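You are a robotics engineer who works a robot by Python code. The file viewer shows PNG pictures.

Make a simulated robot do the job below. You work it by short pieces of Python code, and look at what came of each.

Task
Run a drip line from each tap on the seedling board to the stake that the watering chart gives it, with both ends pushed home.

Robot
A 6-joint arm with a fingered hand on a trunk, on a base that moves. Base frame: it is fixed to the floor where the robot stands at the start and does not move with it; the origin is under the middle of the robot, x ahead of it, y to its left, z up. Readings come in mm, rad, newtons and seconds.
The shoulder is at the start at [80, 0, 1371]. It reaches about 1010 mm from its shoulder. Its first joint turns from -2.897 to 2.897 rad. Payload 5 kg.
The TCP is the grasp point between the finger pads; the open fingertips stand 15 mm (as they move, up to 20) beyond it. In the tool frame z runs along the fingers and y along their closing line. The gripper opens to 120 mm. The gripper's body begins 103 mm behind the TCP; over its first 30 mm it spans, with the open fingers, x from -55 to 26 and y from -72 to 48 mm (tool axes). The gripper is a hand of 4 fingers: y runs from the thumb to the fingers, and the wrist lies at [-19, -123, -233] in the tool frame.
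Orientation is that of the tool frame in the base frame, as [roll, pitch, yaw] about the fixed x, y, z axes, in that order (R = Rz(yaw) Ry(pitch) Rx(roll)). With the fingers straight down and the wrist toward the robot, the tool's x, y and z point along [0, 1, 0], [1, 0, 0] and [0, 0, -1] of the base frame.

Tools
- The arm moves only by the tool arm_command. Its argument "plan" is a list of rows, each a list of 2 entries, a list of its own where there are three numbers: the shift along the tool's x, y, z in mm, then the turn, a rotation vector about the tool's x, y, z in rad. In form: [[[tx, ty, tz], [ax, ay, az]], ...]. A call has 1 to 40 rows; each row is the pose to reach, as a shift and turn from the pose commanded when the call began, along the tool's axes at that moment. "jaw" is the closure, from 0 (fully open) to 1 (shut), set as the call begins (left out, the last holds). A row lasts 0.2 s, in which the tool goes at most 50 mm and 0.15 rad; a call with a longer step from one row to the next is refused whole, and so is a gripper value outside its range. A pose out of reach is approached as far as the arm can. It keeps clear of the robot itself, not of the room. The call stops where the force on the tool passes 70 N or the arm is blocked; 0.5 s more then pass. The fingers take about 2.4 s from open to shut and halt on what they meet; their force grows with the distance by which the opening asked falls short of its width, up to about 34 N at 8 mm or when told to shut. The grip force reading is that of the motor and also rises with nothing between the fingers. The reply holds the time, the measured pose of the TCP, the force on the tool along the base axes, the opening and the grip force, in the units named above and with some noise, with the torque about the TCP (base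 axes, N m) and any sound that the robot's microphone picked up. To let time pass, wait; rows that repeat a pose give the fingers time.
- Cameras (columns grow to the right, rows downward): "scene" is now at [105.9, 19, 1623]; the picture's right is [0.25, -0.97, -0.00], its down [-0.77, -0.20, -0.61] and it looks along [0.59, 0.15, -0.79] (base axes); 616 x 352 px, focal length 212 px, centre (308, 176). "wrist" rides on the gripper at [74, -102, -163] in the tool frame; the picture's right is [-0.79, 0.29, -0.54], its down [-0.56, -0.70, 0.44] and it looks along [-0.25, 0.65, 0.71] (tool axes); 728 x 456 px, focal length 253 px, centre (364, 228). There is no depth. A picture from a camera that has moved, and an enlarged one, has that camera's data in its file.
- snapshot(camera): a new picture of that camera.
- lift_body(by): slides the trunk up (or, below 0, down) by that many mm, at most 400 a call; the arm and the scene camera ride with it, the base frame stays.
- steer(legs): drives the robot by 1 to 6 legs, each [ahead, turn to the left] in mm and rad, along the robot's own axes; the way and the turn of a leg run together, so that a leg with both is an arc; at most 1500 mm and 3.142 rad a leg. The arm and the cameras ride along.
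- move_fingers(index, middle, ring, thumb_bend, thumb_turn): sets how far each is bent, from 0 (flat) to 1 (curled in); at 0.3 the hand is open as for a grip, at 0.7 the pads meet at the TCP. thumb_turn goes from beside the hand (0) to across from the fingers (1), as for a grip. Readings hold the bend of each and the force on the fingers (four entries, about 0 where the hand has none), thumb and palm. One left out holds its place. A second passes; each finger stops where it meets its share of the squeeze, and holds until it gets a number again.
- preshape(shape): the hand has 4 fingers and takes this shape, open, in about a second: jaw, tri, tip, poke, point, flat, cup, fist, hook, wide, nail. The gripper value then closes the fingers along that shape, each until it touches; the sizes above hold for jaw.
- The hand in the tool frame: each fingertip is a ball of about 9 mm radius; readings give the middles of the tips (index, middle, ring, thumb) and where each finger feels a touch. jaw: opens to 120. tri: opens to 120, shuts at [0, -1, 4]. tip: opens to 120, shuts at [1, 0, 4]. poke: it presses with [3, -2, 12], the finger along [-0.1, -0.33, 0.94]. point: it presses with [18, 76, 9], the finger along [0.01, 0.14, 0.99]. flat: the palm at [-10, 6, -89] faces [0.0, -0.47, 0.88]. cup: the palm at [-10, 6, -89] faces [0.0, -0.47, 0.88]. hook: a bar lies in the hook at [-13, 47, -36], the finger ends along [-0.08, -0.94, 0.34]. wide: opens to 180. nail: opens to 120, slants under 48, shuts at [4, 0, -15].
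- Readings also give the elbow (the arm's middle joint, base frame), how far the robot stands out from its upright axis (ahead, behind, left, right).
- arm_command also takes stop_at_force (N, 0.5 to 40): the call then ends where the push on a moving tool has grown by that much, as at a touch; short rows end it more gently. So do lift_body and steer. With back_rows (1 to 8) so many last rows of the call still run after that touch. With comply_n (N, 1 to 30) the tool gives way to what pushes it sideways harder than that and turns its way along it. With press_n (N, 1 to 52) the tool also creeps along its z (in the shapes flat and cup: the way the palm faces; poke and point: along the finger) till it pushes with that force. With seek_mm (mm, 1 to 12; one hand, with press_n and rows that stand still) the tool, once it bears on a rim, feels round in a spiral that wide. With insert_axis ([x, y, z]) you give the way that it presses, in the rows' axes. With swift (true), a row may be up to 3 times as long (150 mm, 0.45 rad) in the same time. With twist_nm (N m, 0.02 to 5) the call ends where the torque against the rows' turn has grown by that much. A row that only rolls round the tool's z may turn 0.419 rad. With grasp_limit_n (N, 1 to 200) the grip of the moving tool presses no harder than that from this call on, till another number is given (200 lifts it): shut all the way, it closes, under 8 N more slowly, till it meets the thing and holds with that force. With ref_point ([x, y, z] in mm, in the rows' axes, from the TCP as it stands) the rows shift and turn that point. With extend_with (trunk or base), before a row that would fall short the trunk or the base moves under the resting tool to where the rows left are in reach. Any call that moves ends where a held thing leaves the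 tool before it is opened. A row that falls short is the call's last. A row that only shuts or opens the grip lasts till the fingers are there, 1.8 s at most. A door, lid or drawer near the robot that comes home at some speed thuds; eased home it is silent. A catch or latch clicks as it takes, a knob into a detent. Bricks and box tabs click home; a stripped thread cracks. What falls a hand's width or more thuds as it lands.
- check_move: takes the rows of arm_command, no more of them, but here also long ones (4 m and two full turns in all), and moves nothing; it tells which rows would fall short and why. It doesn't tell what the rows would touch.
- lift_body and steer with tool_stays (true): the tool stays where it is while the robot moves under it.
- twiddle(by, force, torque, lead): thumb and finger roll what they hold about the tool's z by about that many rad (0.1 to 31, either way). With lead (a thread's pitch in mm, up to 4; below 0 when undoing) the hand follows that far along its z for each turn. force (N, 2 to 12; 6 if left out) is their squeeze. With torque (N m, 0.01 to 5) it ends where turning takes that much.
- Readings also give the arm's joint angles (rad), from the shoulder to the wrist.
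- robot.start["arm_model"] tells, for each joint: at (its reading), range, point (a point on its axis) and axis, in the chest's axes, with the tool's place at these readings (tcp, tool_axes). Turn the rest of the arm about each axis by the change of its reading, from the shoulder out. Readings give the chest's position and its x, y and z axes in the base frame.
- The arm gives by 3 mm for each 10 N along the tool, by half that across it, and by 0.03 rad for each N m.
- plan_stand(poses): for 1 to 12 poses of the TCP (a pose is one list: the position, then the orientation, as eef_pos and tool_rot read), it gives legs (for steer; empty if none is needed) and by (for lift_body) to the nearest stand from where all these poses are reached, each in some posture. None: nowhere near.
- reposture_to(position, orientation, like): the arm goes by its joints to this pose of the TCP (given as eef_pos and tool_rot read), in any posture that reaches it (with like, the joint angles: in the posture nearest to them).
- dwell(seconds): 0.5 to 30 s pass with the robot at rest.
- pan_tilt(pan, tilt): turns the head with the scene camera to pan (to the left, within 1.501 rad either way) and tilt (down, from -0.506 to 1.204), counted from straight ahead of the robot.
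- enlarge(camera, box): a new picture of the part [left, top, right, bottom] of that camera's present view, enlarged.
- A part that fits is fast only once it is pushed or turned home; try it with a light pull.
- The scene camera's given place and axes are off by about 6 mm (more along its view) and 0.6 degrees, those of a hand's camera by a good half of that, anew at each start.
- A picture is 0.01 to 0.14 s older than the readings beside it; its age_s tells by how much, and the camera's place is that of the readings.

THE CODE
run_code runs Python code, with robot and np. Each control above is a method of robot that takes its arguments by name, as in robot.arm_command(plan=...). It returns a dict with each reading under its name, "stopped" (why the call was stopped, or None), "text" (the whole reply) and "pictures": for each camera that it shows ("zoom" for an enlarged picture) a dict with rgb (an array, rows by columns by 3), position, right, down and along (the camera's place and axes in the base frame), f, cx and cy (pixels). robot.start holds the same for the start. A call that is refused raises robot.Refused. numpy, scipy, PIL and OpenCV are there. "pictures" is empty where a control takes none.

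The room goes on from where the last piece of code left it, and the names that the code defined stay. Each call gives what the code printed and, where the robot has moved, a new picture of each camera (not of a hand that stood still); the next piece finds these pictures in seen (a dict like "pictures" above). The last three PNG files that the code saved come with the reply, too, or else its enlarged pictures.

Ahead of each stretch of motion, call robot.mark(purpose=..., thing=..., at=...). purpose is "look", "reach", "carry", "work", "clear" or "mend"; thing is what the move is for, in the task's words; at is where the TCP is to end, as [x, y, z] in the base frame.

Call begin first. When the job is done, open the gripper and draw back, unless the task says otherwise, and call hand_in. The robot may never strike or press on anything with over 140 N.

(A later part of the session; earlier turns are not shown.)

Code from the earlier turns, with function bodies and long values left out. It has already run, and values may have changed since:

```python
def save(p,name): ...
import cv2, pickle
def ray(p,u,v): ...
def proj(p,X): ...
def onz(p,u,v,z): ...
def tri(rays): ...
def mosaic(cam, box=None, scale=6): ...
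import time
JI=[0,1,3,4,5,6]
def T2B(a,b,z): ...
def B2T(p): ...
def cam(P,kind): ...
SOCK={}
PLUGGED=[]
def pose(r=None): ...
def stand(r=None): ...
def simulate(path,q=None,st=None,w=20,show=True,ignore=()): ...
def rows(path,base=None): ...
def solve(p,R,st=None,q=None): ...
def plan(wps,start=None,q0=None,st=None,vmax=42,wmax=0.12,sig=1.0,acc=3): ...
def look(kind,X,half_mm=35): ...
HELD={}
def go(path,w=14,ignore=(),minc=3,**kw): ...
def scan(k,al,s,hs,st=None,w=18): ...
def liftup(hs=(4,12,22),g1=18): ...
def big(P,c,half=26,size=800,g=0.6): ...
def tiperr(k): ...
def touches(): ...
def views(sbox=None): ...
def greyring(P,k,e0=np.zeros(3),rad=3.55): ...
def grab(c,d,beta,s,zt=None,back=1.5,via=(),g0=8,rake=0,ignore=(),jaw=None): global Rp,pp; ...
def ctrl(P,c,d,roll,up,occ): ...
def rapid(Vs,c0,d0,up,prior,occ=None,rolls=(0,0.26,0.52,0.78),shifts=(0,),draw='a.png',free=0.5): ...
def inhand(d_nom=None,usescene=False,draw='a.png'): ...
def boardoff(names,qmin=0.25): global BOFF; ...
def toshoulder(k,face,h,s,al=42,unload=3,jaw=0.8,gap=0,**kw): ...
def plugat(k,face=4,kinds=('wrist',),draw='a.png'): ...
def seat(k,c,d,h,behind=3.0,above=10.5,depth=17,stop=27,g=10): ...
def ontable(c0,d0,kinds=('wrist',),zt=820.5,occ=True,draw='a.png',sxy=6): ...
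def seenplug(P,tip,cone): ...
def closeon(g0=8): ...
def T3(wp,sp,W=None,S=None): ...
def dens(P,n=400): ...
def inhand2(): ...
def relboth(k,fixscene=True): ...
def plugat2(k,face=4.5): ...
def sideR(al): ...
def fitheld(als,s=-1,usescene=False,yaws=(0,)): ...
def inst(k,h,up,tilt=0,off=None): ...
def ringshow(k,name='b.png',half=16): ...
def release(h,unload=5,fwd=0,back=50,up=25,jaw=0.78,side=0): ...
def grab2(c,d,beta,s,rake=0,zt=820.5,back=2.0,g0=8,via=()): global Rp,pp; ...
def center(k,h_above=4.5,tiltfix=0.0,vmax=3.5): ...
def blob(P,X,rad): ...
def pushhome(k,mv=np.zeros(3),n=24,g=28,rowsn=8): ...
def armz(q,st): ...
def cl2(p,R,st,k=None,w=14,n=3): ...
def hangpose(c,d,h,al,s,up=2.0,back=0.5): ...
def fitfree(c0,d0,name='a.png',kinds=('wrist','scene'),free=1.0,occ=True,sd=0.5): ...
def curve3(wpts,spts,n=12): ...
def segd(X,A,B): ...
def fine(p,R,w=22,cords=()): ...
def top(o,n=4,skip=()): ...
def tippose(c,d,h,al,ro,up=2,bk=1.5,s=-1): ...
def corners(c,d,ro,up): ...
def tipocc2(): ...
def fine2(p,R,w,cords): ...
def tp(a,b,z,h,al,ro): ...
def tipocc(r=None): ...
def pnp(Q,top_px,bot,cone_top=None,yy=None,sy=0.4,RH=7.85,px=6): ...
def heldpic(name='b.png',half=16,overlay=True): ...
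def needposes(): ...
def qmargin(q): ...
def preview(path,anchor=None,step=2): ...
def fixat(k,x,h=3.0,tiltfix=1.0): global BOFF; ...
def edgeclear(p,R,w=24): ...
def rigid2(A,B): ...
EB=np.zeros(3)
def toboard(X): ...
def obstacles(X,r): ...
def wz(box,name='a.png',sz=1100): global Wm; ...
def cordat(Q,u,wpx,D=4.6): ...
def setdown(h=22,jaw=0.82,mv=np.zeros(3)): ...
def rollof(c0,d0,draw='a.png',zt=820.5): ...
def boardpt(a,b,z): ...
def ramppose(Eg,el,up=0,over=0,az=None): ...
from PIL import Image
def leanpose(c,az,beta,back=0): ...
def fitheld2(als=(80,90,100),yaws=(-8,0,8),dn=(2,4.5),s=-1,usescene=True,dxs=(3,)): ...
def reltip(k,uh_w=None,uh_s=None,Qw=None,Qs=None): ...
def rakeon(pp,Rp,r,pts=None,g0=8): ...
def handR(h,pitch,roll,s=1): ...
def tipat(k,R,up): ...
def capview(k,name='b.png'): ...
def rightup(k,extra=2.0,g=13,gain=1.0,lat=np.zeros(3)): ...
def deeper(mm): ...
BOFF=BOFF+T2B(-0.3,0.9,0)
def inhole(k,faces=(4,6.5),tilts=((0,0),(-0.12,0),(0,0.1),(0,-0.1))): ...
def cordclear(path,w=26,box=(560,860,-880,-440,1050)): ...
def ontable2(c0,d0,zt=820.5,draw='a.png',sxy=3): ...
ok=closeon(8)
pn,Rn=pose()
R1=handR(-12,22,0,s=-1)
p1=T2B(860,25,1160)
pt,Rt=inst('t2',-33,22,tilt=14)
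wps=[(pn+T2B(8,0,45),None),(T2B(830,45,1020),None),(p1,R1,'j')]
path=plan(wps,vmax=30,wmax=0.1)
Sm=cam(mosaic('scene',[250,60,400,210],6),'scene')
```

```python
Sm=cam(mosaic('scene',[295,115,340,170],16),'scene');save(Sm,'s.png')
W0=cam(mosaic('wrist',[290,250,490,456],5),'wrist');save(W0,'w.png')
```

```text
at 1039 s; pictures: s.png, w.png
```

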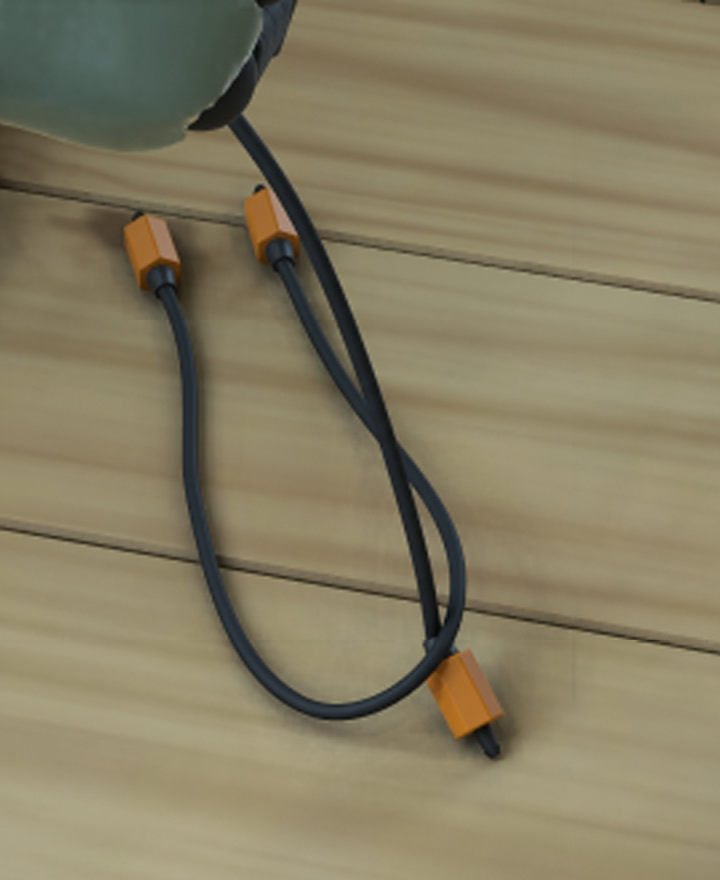

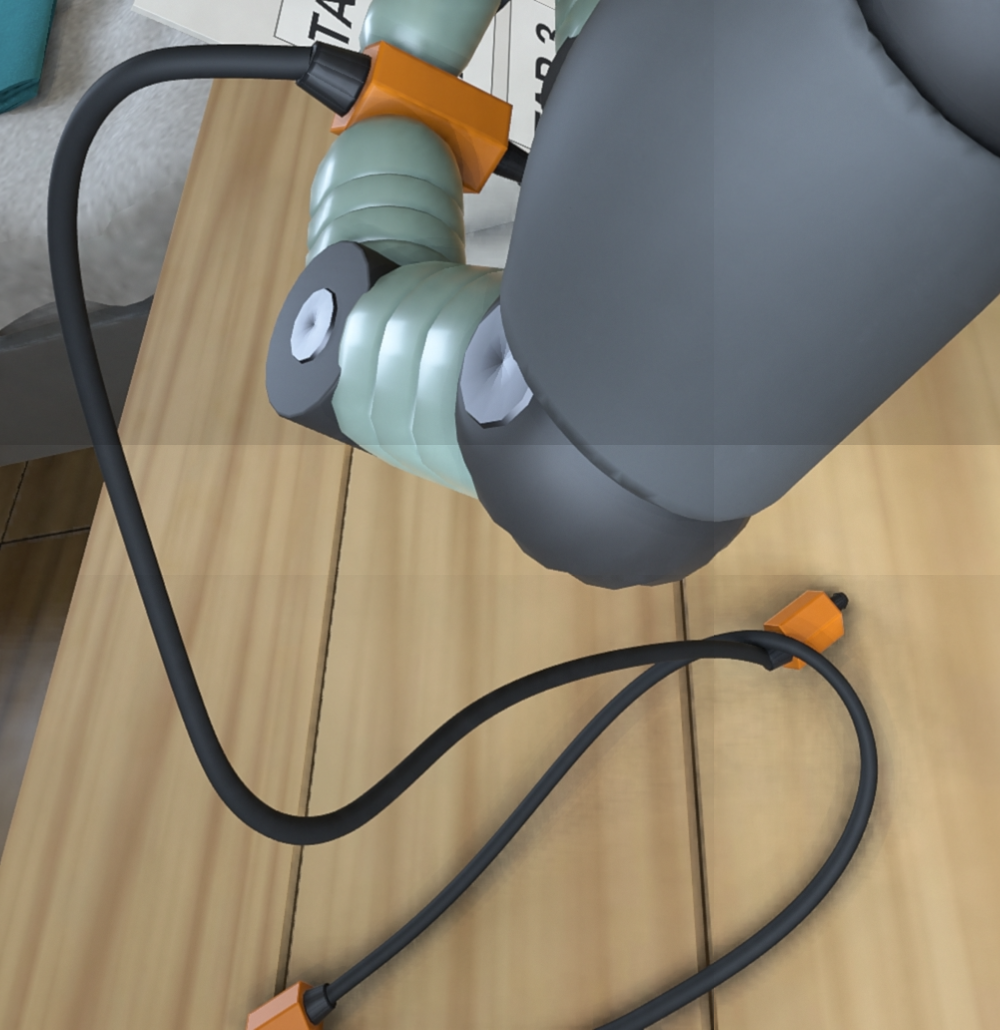

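```python
pn,Rn=pose()
R2=handR(-18,16,0,s=-1);p2=T2B(850,15,1285)
path=plan([(p2,R2,'j')],vmax=30,wmax=0.1)
go(path,w=10);touches()
Sm=cam(mosaic('scene',[250,50,400,200],6),'scene');save(Sm,'s.png')
```

```text
rows 7 ikerr 0.0 margin 0.24 dq 0.04 min|j6| 1.73 wd 578 qend [-0.64  0.88  1.6  -1.46 -1.77  2.08] [('table', (162, 0)), ('chart', (246, 0)), ('shirt', (353, 0)), ('board', (406, 0))]
t 1041.0 T [ 850.24   15.19 1284.47] F [0.1, 0.4, -0.6] Tq [0.03, 0.04, -0.02] w 7.2 gf 16.3 ff [14.2, 0.1, 0.0, 0.1, 14.4, 0.0] tips [5.2, 11.1, -14.7] [2.9, -15.8, -17.0] q [-0.635, 0.871, 0.0, 1.606, -1.457, -1.768, 2.08] stop: None
   > touch: [[4.8, 4.4, -14.4], -, -, [2.5, -8.2, -16.7]]
   > joints allow a turn about the tool's z of: [0.524, -3.665]
   miss [ 0.24  0.19 -0.53] [ 0.08 -0.01 -0.27]
   touch offsets [-0.4 -6.7  0.3] [-0.4  7.6  0.3]
at 1044 s; pictures: scene, wrist, s.png
```

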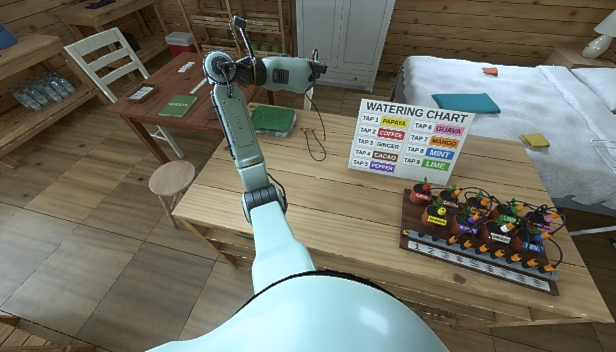

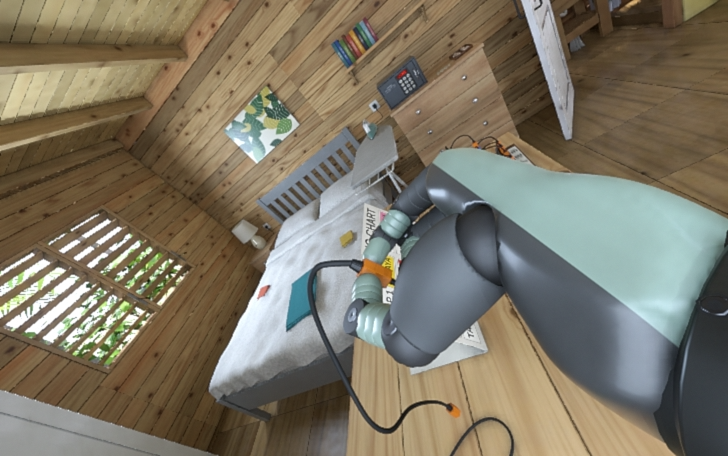

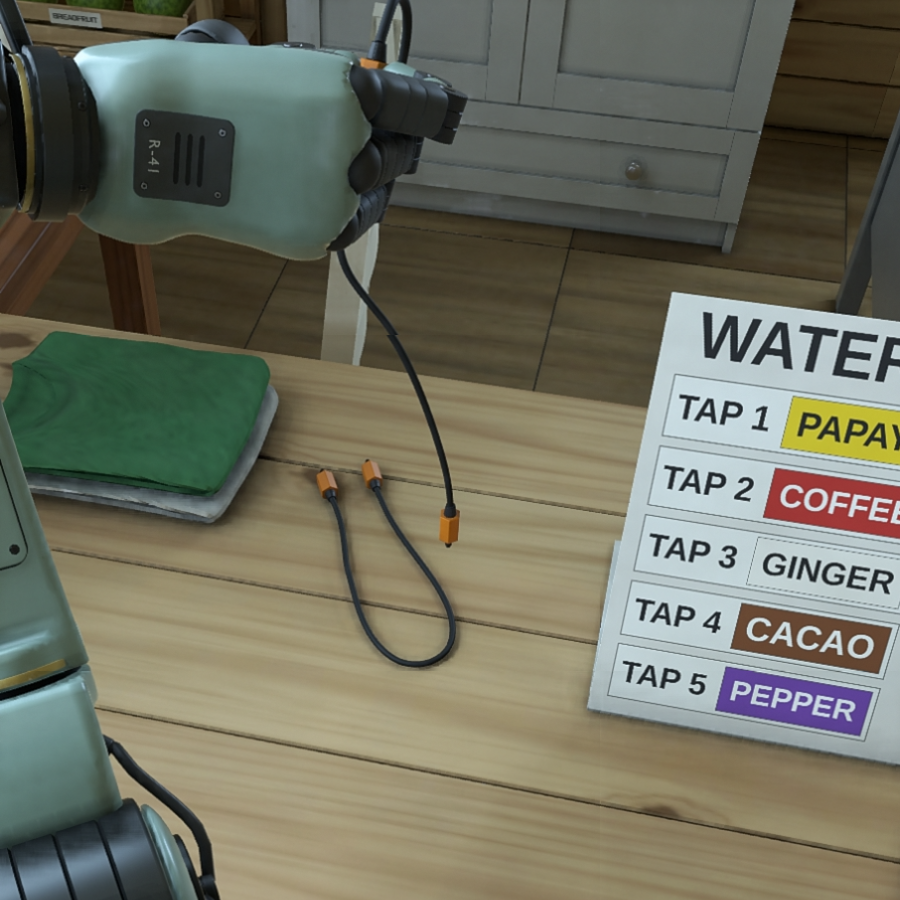

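```python
time.sleep(1.5)
W0,Sm=views([250,50,400,200])
fitheld2(als=(92,100,108),yaws=(-6,0,6),dn=(-1,1.5),s=-1,usescene=False,dxs=(2,4))
```

```text
[0.73, 0.74, 0.74, 0.74, 0.74] held c [ -0.3   -1.06 -17.91] rel. tips [-4.35  1.29 -2.06] alpha -110.1 yaw -2.8 roll 34 score 0.59 off [0. 0.] tip [-19.05  -2.05 -24.79]
at 1044 s; pictures: w.png, s.png, a.png
```

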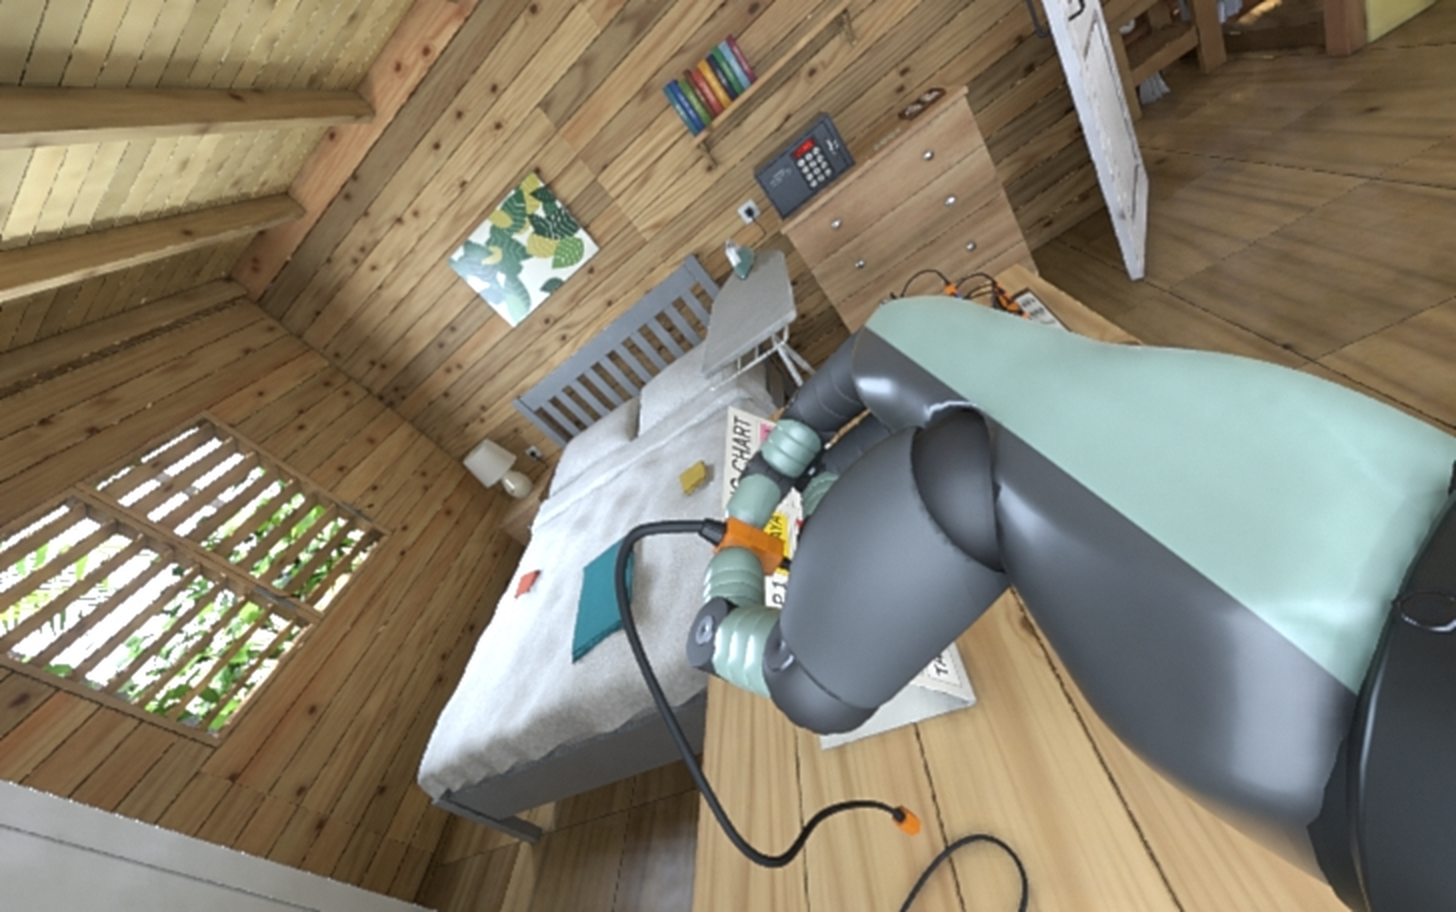

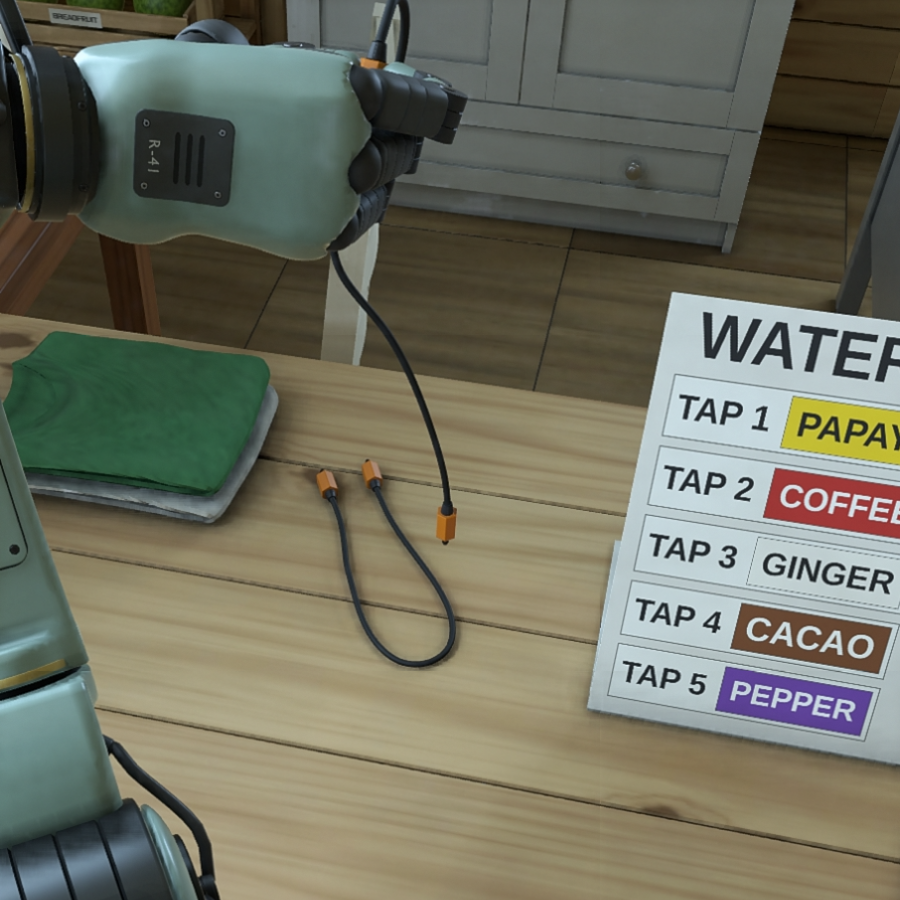

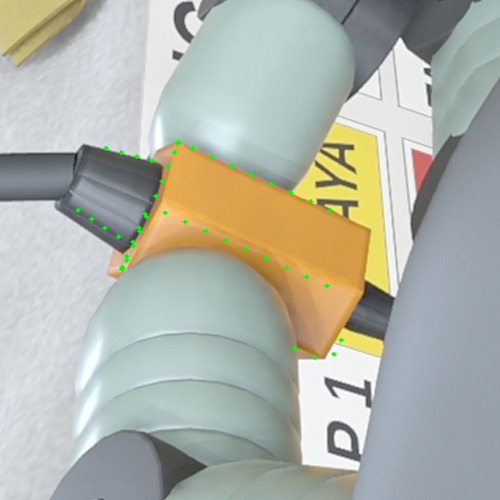

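```python
X,e=tri([ray(W0,907/2,821/2),ray(Sm,446,524)]);print(B2T(X),e)
X,e=tri([ray(W0,919/2,830/2),ray(Sm,445,543)]);print('tip',B2T(X),e)
C=curve3([(715,528),(660,526),(630,540),(622,590),(650,680),(700,780),(740,845),(775,860),(800,838),(825,812),(860,803),(895,812)],[(333,255),(345,283),(375,317),(405,360),(428,420),(443,475),(446,502)])
print(np.array([B2T(x) for x in C]).round())
p,R=pose();print(B2T(p+R@HELD['c']))
Ps=look('scene',p+R@HELD['c'],60);save(Ps,'s.png')
```

```text
[939.46 -16.9  927.09] [0.6078361180757075, 0.6078361180755923]
tip [938.98 -16.67 907.71] [0.23559695296317693, 0.2355969529632658]
[[ 917.   62. 1146.]
 [ 896.   49. 1142.]
 [ 921.   36. 1105.]
 [ 935.   18. 1067.]
 [ 933.    1. 1023.]
 [ 938.  -12.  973.]
 [ 939.  -16.  949.]]
[ 834.14   21.62 1289.11]
at 1044 s; pictures: s.png
```

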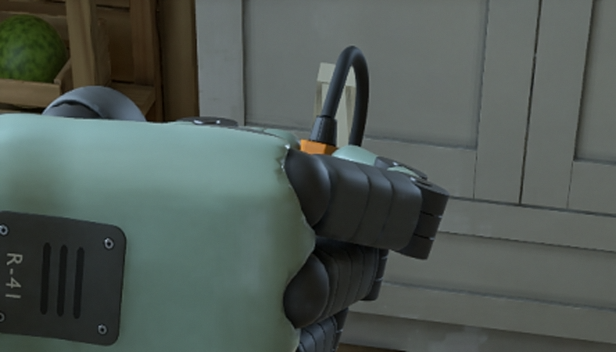

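```python
P0=list(PLUGGED)
def scan2(k,al,s,hs,extra):
    PLUGGED[:]=P0+extra;print(k,'alpha',al,'s',s,'with',extra);scan(k,al,s,hs,w=10);PLUGGED[:]=P0
scan2('papaya',84,-1,(-10,-20,-33,-45,-60,-70),['t2','coffee'])
scan2('papaya',76,-1,(-10,-20,-33,-45,-60,-70),['t2','coffee'])
scan2('papaya',84,-1,(-10,-20,-33,-45,-60,-70),['t2','coffee','t1'])
scan2('papaya',80,1,(-10,-20,-33,-45,-60,-75),['t2','coffee'])
scan2('papaya',80,1,(-10,-20,-33,-45,-60,-75),['t2','coffee','t1'])
scan2('coffee',84,-1,(-33,-45,-55,-65),['t2'])
scan2('t1',84,-1,(-25,-33,-45),['t2','coffee','papaya'])
scan2('t1',84,1,(-25,-33,-45,-60),['t2','coffee','papaya'])
scan2('t2',84,-1,(-25,-33,-45,-52),[])
```

```text
papaya alpha 84 s -1 with ['t2', 'coffee']
  h -10 [-0.14  1.96 -0.64 -0.41  2.13] [('t2', 2), ('t3', 4), ('leaf papaya', 12)]
  h -20 [-0.11  1.94 -1.06 -0.64  2.52] [('t2', -3), ('leaf papaya', 11), ('t3', 15)]
  h -33 [-0.03  1.86 -1.28 -0.97  2.71] [('t2', -2), ('leaf papaya', 11), ('pot papaya', 16)]
  h -45 [ 0.07  1.74 -1.4  -1.24  2.8 ] [('t2', 2), ('leaf papaya', 10), ('pot papaya', 13)]
  h -60 [ 0.22  1.54 -1.48 -1.54  2.88] [('leaf papaya', 8), ('pot papaya', 10), ('t2', 14)]
  h -70 [ 0.33  1.38 -1.51 -1.72  2.94] [('leaf papaya', 7), ('pot papaya', 9), ('t2', 21)]
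papaya alpha 76 s -1 with ['t2', 'coffee']
  h -10 [-0.12  2.04 -0.46 -0.6   1.86] [('t2', 10), ('t3', 12), ('leaf papaya', 13)]
  h -20 [-0.09  2.01 -0.85 -0.77  2.22] [('t2', 7), ('leaf papaya', 12), ('t3', 20)]
  h -33 [-0.02  1.93 -1.12 -1.06  2.46] [('t2', 5), ('leaf papaya', 11), ('pot papaya', 23)]
  h -45 [ 0.08  1.81 -1.26 -1.31  2.59] [('t2', 7), ('leaf papaya', 10), ('pot papaya', 20)]
  h -60 [ 0.23  1.62 -1.37 -1.59  2.71] [('leaf papaya', 9), ('pot papaya', 16), ('t2', 17)]
  h -70 [ 0.34  1.46 -1.41 -1.75  2.79] [('leaf papaya', 8), ('pot papaya', 16), ('t2', 24)]
papaya alpha 84 s -1 with ['t2', 'coffee', 't1']
  h -10 [-0.14  1.96 -0.64 -0.41  2.13] [('t2', 2), ('t3', 4), ('leaf papaya', 12)]
  h -20 [-0.11  1.94 -1.06 -0.64  2.52] [('t2', -3), ('t1', 9), ('leaf papaya', 11)]
  h -33 [-0.03  1.86 -1.28 -0.97  2.71] [('t2', -2), ('t1', -1), ('leaf papaya', 11)]
  h -45 [ 0.07  1.74 -1.4  -1.24  2.8 ] [('t1', -5), ('t2', 2), ('leaf papaya', 10)]
  h -60 [ 0.22  1.54 -1.48 -1.54  2.88] [('t1', -9), ('leaf papaya', 8), ('pot papaya', 10)]
  h -70 [ 0.33  1.38 -1.51 -1.72  2.94] [('t1', -1), ('leaf papaya', 7), ('pot papaya', 9)]
papaya alpha 80 s 1 with ['t2', 'coffee']
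  h -10 [ 0.27  1.65  1.43 -1.59 -2.68] [('leaf papaya', 14), ('t3', 35), ('pepper', 39)]
  h -20 [ 0.17  1.79  1.35 -1.41 -2.61] [('leaf papaya', 13), ('t3', 37), ('t2', 37)]
  h -33 [ 0.06  1.93  1.2  -1.16 -2.5 ] [('leaf papaya', 12), ('t2', 35), ('t3', 39)]
  h -45 [-0.02  2.03  0.99 -0.92 -2.34] [('leaf papaya', 11), ('t2', 35), ('pot papaya', 44)]
  h -60 [-0.08  2.09  0.5  -0.64 -1.92] [('leaf papaya', 10), ('t2', 35), ('coffee', 43)]
  h -75 [-0.07  2.08 -0.28 -0.6  -1.21] [('leaf papaya', 9), ('coffee', 27), ('t2', 38)]
papaya alpha 80 s 1 with ['t2', 'coffee', 't1']
  h -10 [ 0.27  1.65  1.43 -1.59 -2.68] [('leaf papaya', 14), ('t1', 32), ('t3', 35)]
  h -20 [ 0.17  1.79  1.35 -1.41 -2.61] [('leaf papaya', 13), ('t1', 34), ('t3', 37)]
  h -33 [ 0.06  1.93  1.2  -1.16 -2.5 ] [('leaf papaya', 12), ('t2', 35), ('t1', 36)]
  h -45 [-0.02  2.03  0.99 -0.92 -2.34] [('leaf papaya', 11), ('t2', 35), ('t1', 39)]
  h -60 [-0.08  2.09  0.5  -0.64 -1.92] [('leaf papaya', 10), ('t2', 35), ('t1', 35)]
  h -75 [-0.07  2.08 -0.28 -0.6  -1.21] [('leaf papaya', 9), ('coffee', 27), ('t1', 35)]
coffee alpha 84 s -1 with ['t2']
  h -33 [ 0.15  1.63 -1.36 -1.1   2.79] [('leaf papaya', 2), ('leaf coffee', 11), ('pot papaya', 15)]
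  h -45 [ 0.27  1.48 -1.44 -1.35  2.88] [('leaf papaya', 8), ('leaf coffee', 10), ('pot coffee', 13)]
  h -55 [ 0.38  1.31 -1.48 -1.54  2.95] [('leaf coffee', 8), ('pot coffee', 11), ('leaf papaya', 13)]
  h -65 [ 0.51  1.1  -1.49 -1.71  3.05] [('leaf coffee', 7), ('pot coffee', 9), ('leaf papaya', 19)]
t1 alpha 84 s -1 with ['t2', 'coffee', 'papaya']
  h -25 [-0.28  1.9  -1.4  -0.76  2.92] [('board', 12), ('pipe', 12), ('t2', 16)]
  h -33 [-0.22  1.85 -1.43 -1.    2.95] [('pipe', 10), ('board', 12), ('t2', 19)]
  h -45 [-0.12  1.76 -1.46 -1.3   2.98] [('pipe', 5), ('board', 12), ('table', 19)]
t1 alpha 84 s 1 with ['t2', 'coffee', 'papaya']
  h -25 [-0.09  1.86  1.44 -1.35 -2.85] [('t2', 5), ('pipe', 19), ('pot papaya', 37)]
  h -33 [-0.16  1.93  1.39 -1.17 -2.82] [('t2', 11), ('pipe', 19), ('pot papaya', 36)]
  h -45 [-0.26  2.02  1.29 -0.85 -2.75] [('t2', 18), ('pipe', 19), ('pot papaya', 34)]
  h -60 [-0.33  2.07  0.91 -0.41 -2.4 ] [('pipe', 20), ('t2', 25), ('pot papaya', 30)]
t2 alpha 84 s -1 with []
  h -25 [-0.25  1.87 -1.34 -0.61  2.86] [('t1', -1), ('board', 12), ('pipe', 12)]
  h -33 [-0.2   1.83 -1.4  -0.85  2.92] [('t1', 0), ('pipe', 9), ('board', 12)]
  h -45 [-0.1   1.74 -1.45 -1.17  2.97] [('t1', 0), ('pipe', 5), ('board', 11)]
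  h -52 [-0.04  1.67 -1.47 -1.33  2.99] [('pipe', 1), ('t1', 1), ('board', 8)]
at 1044 s; pictures: none, as the robot has not moved
```

```python
HELD.update(c=np.array([-0.2,-1.0,-17.3]),d=np.array([-np.sin(np.radians(101)),0,np.cos(np.radians(101))]))
H=-38
Rt=handR(H,7,0,s=-1);pt=tipat('t2',Rt,30)
def wp(a,b,z,h,pit): return (T2B(a,b,z),handR(h,pit,0,s=-1))
wps=[wp(735,-65,1268,-32,15),wp(625,-205,1215,-46,14),wp(622,-218,1195,-47,14),wp(660,-212,1160,-47,14),wp(700,-218,1105,-47,13),wp(680,-290,1030,-46,11),wp(615,-400,975,-44,9),(pt+[0,0,18],Rt),(pt,Rt)]
path=plan(wps,vmax=28,wmax=0.1,sig=0.7)
simulate(path,w=10);preview(path,step=2);print(robot.check_move(plan=rows(path))['text'][:300])
```

```text
rows 31 ikerr 0.0 margin 0.08 dq 0.12 min|j6| 1.01 wd 574 qend [ 0.34 -0.13  1.9  -1.32 -1.01  2.76] [('t2', (14, 30)), ('t3', (18, 30)), ('t1', (22, 30)), ('papaya', (29, 30))]
[ 843.   10. 1283.] wrist [ 666.  201. 1329.] low 1250  barb [161. -63.] [-0.64  0.87  1.62 -1.48 -1.78  2.08]
[ 805.  -16. 1278.] wrist [ 644.  189. 1322.] low 1245  barb [156. -63.] [-0.64  0.81  1.72 -1.56 -1.83  2.03]
[ 761.  -47. 1272.] wrist [ 619.  172. 1314.] low 1238  barb [151. -64.] [-0.64  0.75  1.83 -1.65 -1.87  1.98]
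[ 721.  -83. 1261.] wrist [ 598.  147. 1302.] low 1227  barb [146. -64.] [-0.63  0.68  1.95 -1.73 -1.9   1.93]
[ 688. -125. 1245.] wrist [ 582.  114. 1285.] low 1211  barb [142. -64.] [-0.59  0.6   2.05 -1.77 -1.9   1.9 ]
[ 656. -166. 1230.] wrist [ 567.   80. 1268.] low 1195  barb [138. -65.] [-0.54  0.52  2.15 -1.8  -1.91  1.89]
[ 628. -207. 1207.] wrist [ 557.   45. 1244.] low 1171  barb [134. -65.] [-0.48  0.43  2.22 -1.8  -1.91  1.91]
[ 655. -214. 1163.] wrist [ 588.   39. 1200.] low 1127  barb [133. -65.] [-0.43  0.38  2.11 -1.72 -1.93  2.08]
[ 688. -218. 1119.] wrist [ 620.   35. 1154.] low 1083  barb [133. -66.] [-0.4   0.36  1.97 -1.64 -1.91  2.26]
[ 692. -247. 1075.] wrist [ 622.    6. 1105.] low 1037  barb [133. -67.] [-0.33  0.27  1.93 -1.56 -1.85  2.4 ]
[ 680. -285. 1037.] wrist [ 608.  -32. 1063.] low 997  barb [134. -68.] [-0.26  0.17  1.94 -1.51 -1.77  2.5 ]
[ 658. -327. 1011.] wrist [ 582.  -75. 1034.] low 970  barb [135. -69.] [-0.17  0.06  1.98 -1.46 -1.66  2.57]
[ 632. -371.  990.] wrist [ 552. -120. 1009.] low 947  barb [136. -70.] [-0.05 -0.04  2.02 -1.41 -1.54  2.62]
[ 616. -419.  969.] wrist [ 528. -170.  985.] low 925  barb [137. -70.] [ 0.1  -0.11  2.02 -1.36 -1.35  2.67]
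[ 616. -470.  950.] wrist [ 513. -227.  961.] low 904  barb [141. -72.] [ 0.28 -0.13  1.96 -1.31 -1.1   2.71]
[ 617. -487.  929.] wrist [ 508. -247.  938.] low 882  barb [142. -72.] [ 0.34 -0.13  1.9  -1.32 -1.01  2.76]
[ 617. -487.  929.] wrist [ 508. -247.  938.] low 882  barb [142. -72.] [ 0.34 -0.13  1.9  -1.32 -1.01  2.76]
every row is in reach
fingertips at the last pose, as now bent (base frame): [[733.0, -243.0, 937.0], [684.0, -214.0, 927.0], [673.0, -208.0, 907.0], [739.0, -217.0, 935.0]]
at 1044 s; pictures: scene, wrist
```

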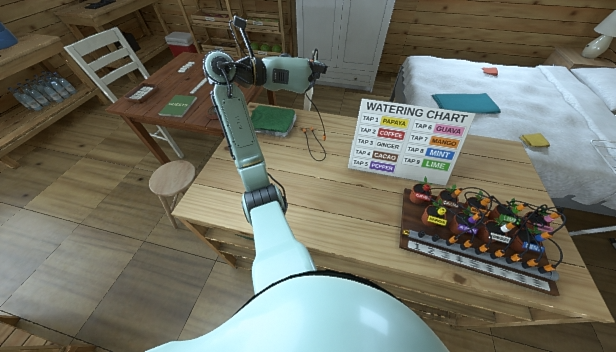

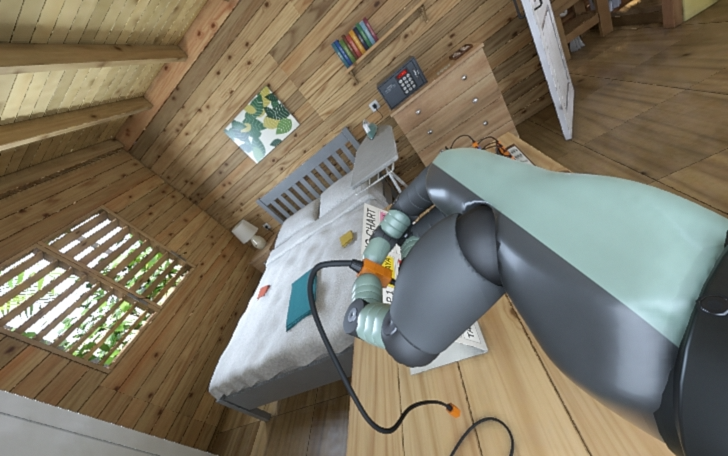

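```python
go(path,w=10);touches()
W0,Sm=views([330,140,500,290])
```

```text
rows 31 ikerr 0.0 margin 0.08 dq 0.12 min|j6| 1.01 wd 574 qend [ 0.34 -0.13  1.9  -1.32 -1.01  2.76] [('t2', (14, 30)), ('t3', (18, 30)), ('t1', (22, 30)), ('papaya', (29, 30))]
t 1050.7 T [ 617.8  -489.17  933.58] F [-0.7, -0.3, 0.3] Tq [0.01, -0.03, 0.03] w 7.7 gf 16.5 ff [14.5, 0.0, 0.0, 0.0, 14.6, 0.0] tips [5.2, 11.1, -14.7] [4.1, -15.2, -17.8] q [0.346, -0.131, 0.0, 1.908, -1.318, -0.998, 2.752] stop: None
   > touch: [[5.6, 4.7, -16.0], -, -, [4.1, -9.5, -15.4]]
   > joints allow a turn about the tool's z of: [1.222, -1.047]
   miss [ 1.14 -1.87  4.19] [-0.18  0.04  0.04]
   touch offsets [ 0.4 -6.4 -1.3] [0.  5.7 2.4]
at 1051 s; pictures: scene, wrist, w.png, s.png
```

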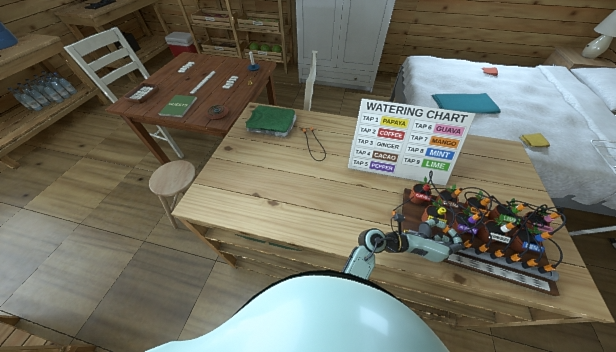

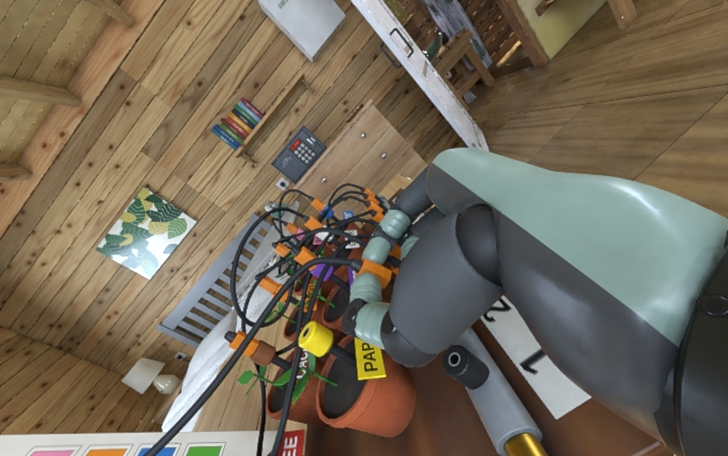

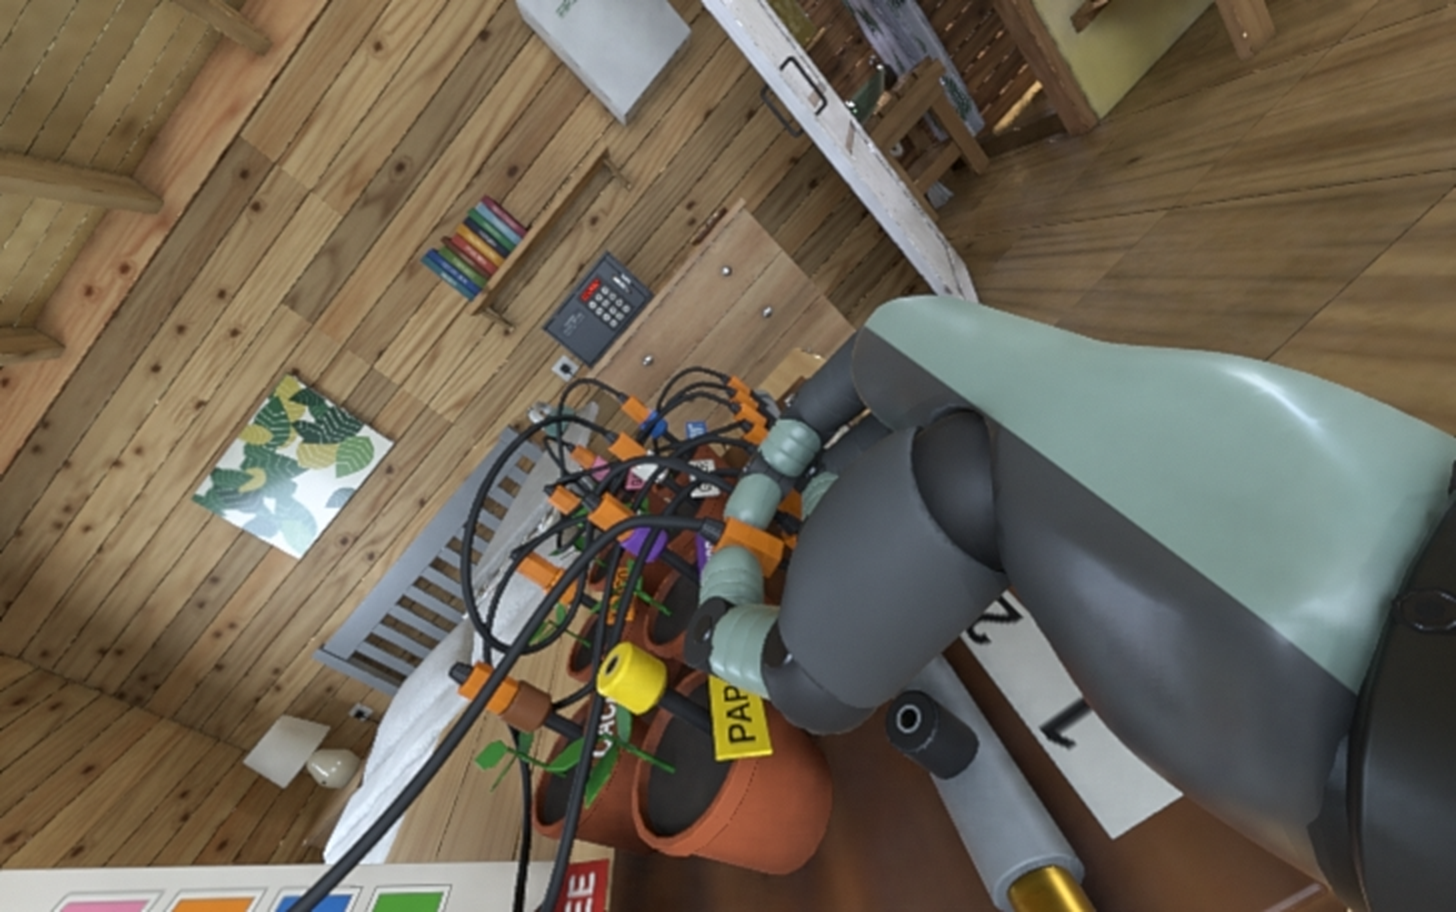

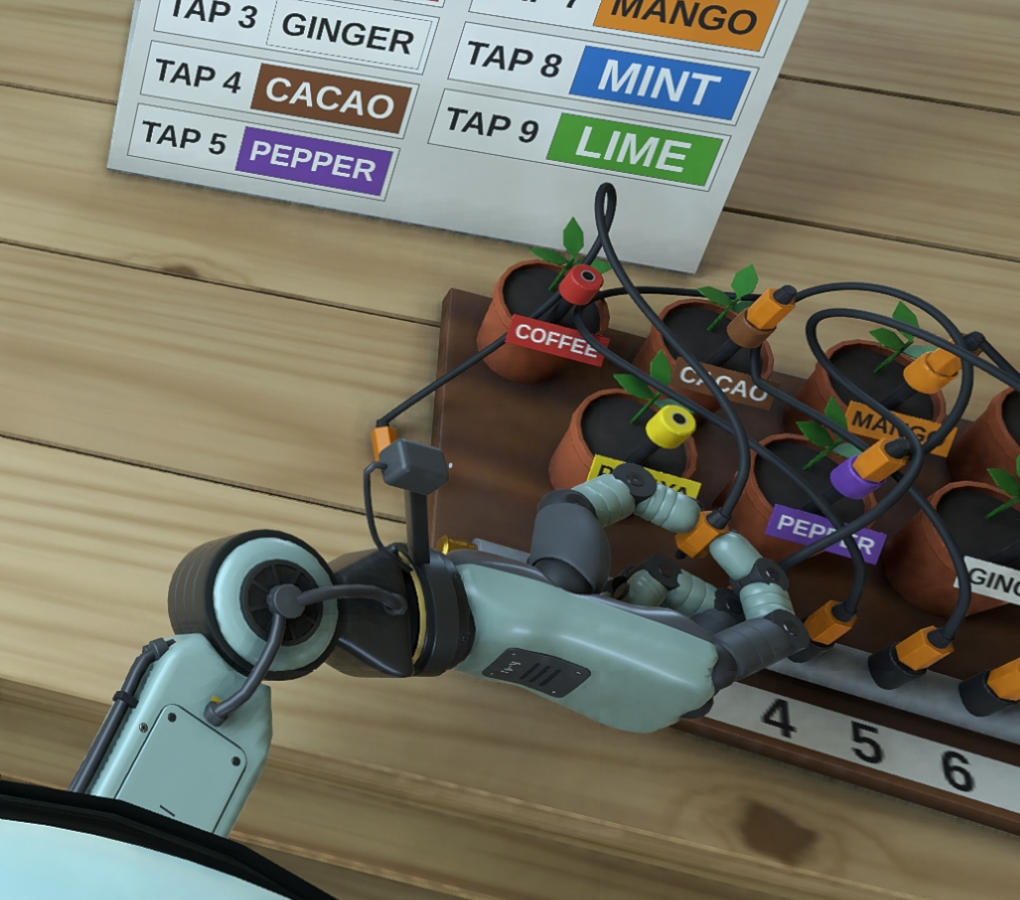

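```python
print(B2T(onz(Sm,383,440,828)))
fitheld2(als=(92,100,108),yaws=(-6,0,6),dn=(-1,1.5),s=-1,usescene=True,dxs=(2,4))
```

```text
[ 686.8  -348.74  828.  ]
[0.76, 0.76, 0.77, 0.77, 0.77] held c [  0.76  -1.42 -16.7 ] rel. tips [-3.89  0.63 -0.45] alpha -104.3 yaw 0.3 roll 26 score 0.74 off [1.56 0.93] tip [-18.61  -1.32 -21.66]
at 1051 s; pictures: a.png
```

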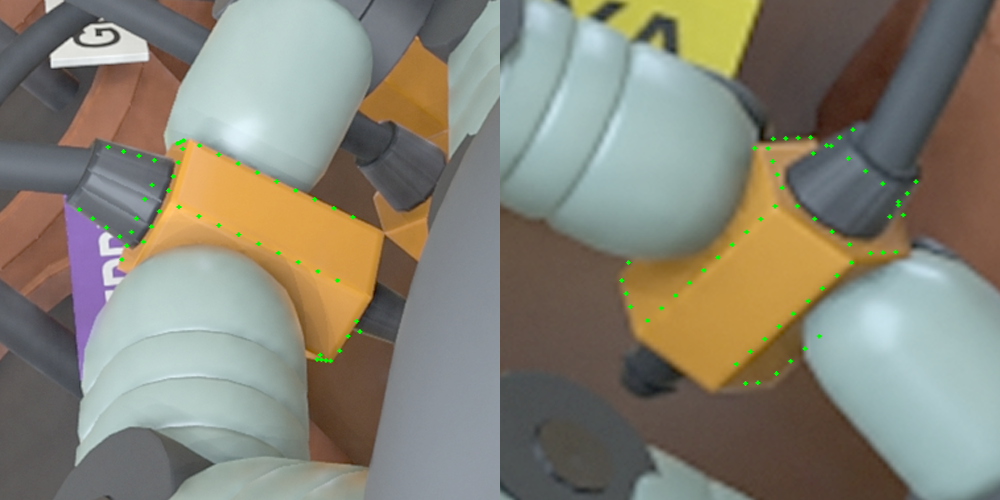

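```python
for i in range(2):
    for k in ('t1','papaya'):
        Pw=look('wrist',SOCK[k],25);e=greyring(Pw,k,BOFF);print(k,B2T(e[0]),round(e[1],2),round(e[2],2))
e=ringshow('t1')
Ps=look('scene',SOCK['papaya'],40);e=greyring(Ps,'papaya',EB);print('scene papaya',B2T(e[0]),e[1:],'EB',B2T(EB),'BOFF',B2T(BOFF))
Ps=look('scene',SOCK['coffee'],40);e=greyring(Ps,'coffee',EB);print('scene coffee',B2T(e[0]),e[1:])
print(B2T(tiperr('t2')))
```

```text
t1 [ 1.29 -1.89  0.  ] 1.0 3.26
papaya [ 2.53 -2.79  0.  ] 1.0 3.23
t1 [ 1.29 -1.89  0.  ] 1.0 3.25
papaya [ 2.53 -2.79  0.  ] 1.0 3.23
ring [ 1.28 -1.89  0.  ] 1.0 3.25
scene papaya [ 0.43 -1.67  0.  ] (np.float64(1.0), np.float64(3.18243727291525)) EB [0. 0. 0.] BOFF [ 0.55 -0.85  0.  ]
scene coffee [ 0.23 -1.26  0.  ] (np.float64(1.0), np.float64(3.1141136398191884))
[ 1.   -1.44 35.45]
at 1051 s; pictures: b.png
```

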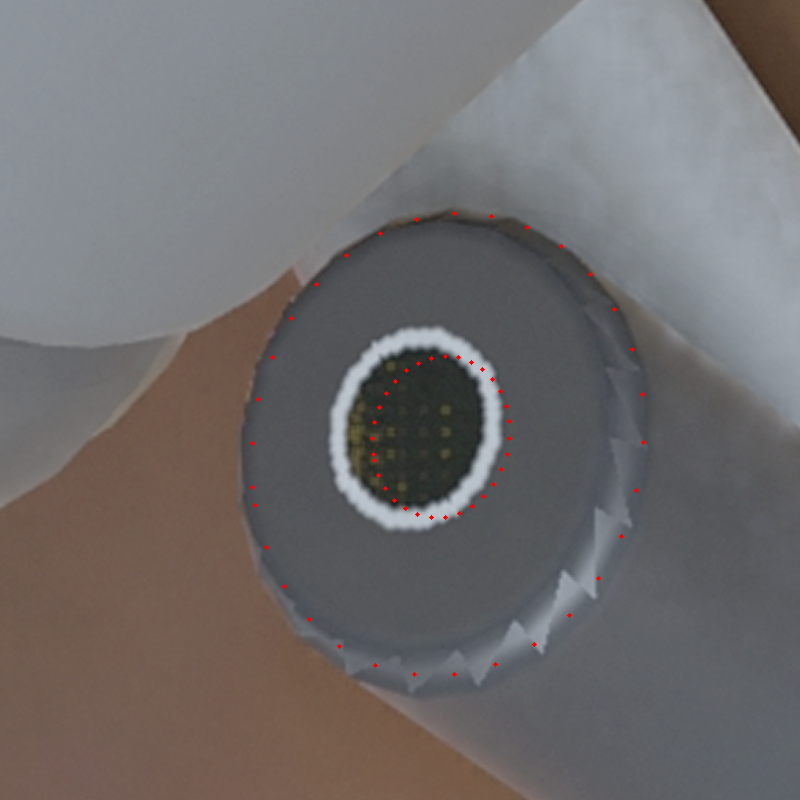

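```python
BOFF=T2B(1.0,-1.4,0)
Rt=handR(H,5,0,s=-1);pt=tipat('t2',Rt,3.5);print(cl2(pt,Rt,stand(),k='t2',w=8),cl2(pt-[0,0,12],Rt,stand(),k='t2',w=8))
path=plan([(pt,Rt)],vmax=10,wmax=0.05);go(path+[path[-1]],w=8,ignore=('t2',),minc=0,grasp_limit_n=14)
print(B2T(tiperr('t2')))
fitheld2(als=(98,106),yaws=(-4,4),dn=(-1,1.5),s=-1,usescene=True,dxs=(4,))
print(B2T(tiperr('t2')))
Ps=look('scene',SOCK['t2']+[0,0,10],35);Qs=big(Ps,SOCK['t2']+[0,0,10],28,900,0.6);im=Qs['show'].copy()
for r_ in (3.15,9.0):
    for t in np.arange(0,6.28,0.3): u=proj(Qs,SOCK['t2']+T2B(0.4,-1.5,0)+r_*np.array([np.cos(t),np.sin(t),0]));cv2.circle(im,(int(u[0]),int(u[1])),2,(255,0,0),-1)
Image.fromarray(im).save('s.png')
```

```text
(array([ 0.34, -0.13,  1.8 , -1.42, -0.98,  2.92]), [('pipe', 2.1), ('t3', 10.1), ('pot papaya', 11.6)]) (array([ 0.34, -0.13,  1.76, -1.44, -0.97,  2.97]), [('pipe', -4.0), ('t1', 1.5), ('board', 8.4)])
rows 7 ikerr 0.0 margin 0.08 dq 0.04 min|j6| 0.98 wd 527 qend [ 0.34 -0.13  1.8  -1.42 -0.98  2.92] [('pipe', (2, 5)), ('t3', (10, 5)), ('pot papaya', (12, 6)), ('t1', (13, 5))]
t 1052.4 T [ 615.38 -488.12  900.61] F [0.7, 0.6, 1.7] Tq [0.01, 0.02, -0.01] w 7.2 gf 14.1 ff [12.5, 0.0, 0.0, 0.1, 12.6, 0.0] tips [6.6, 10.4, -15.2] [3.5, -14.7, -17.2] q [0.344, -0.14, 0.0, 1.803, -1.414, -0.97, 2.925] stop: None
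   > touch: [[6.1, 5.1, -15.2], -, -, [3.5, -7.7, -15.6]]
   > joints allow a turn about the tool's z of: [1.047, -0.698]
   miss [-1.4  -0.13 -1.83] [ 0.32  0.21 -0.04]
[-1.41 -0.01  1.79]
[0.72, 0.73, 0.74, 0.75, 0.76] held c [  0.66  -0.7  -16.33] rel. tips [-4.39  1.45 -0.13] alpha -106.9 yaw 5.8 roll 25 score 0.72 off [1.65 0.94] tip [-18.38   1.33 -22.12]
[-3.39 -1.82  2.06]
at 1057 s; pictures: scene, wrist, a.png, s.png
```

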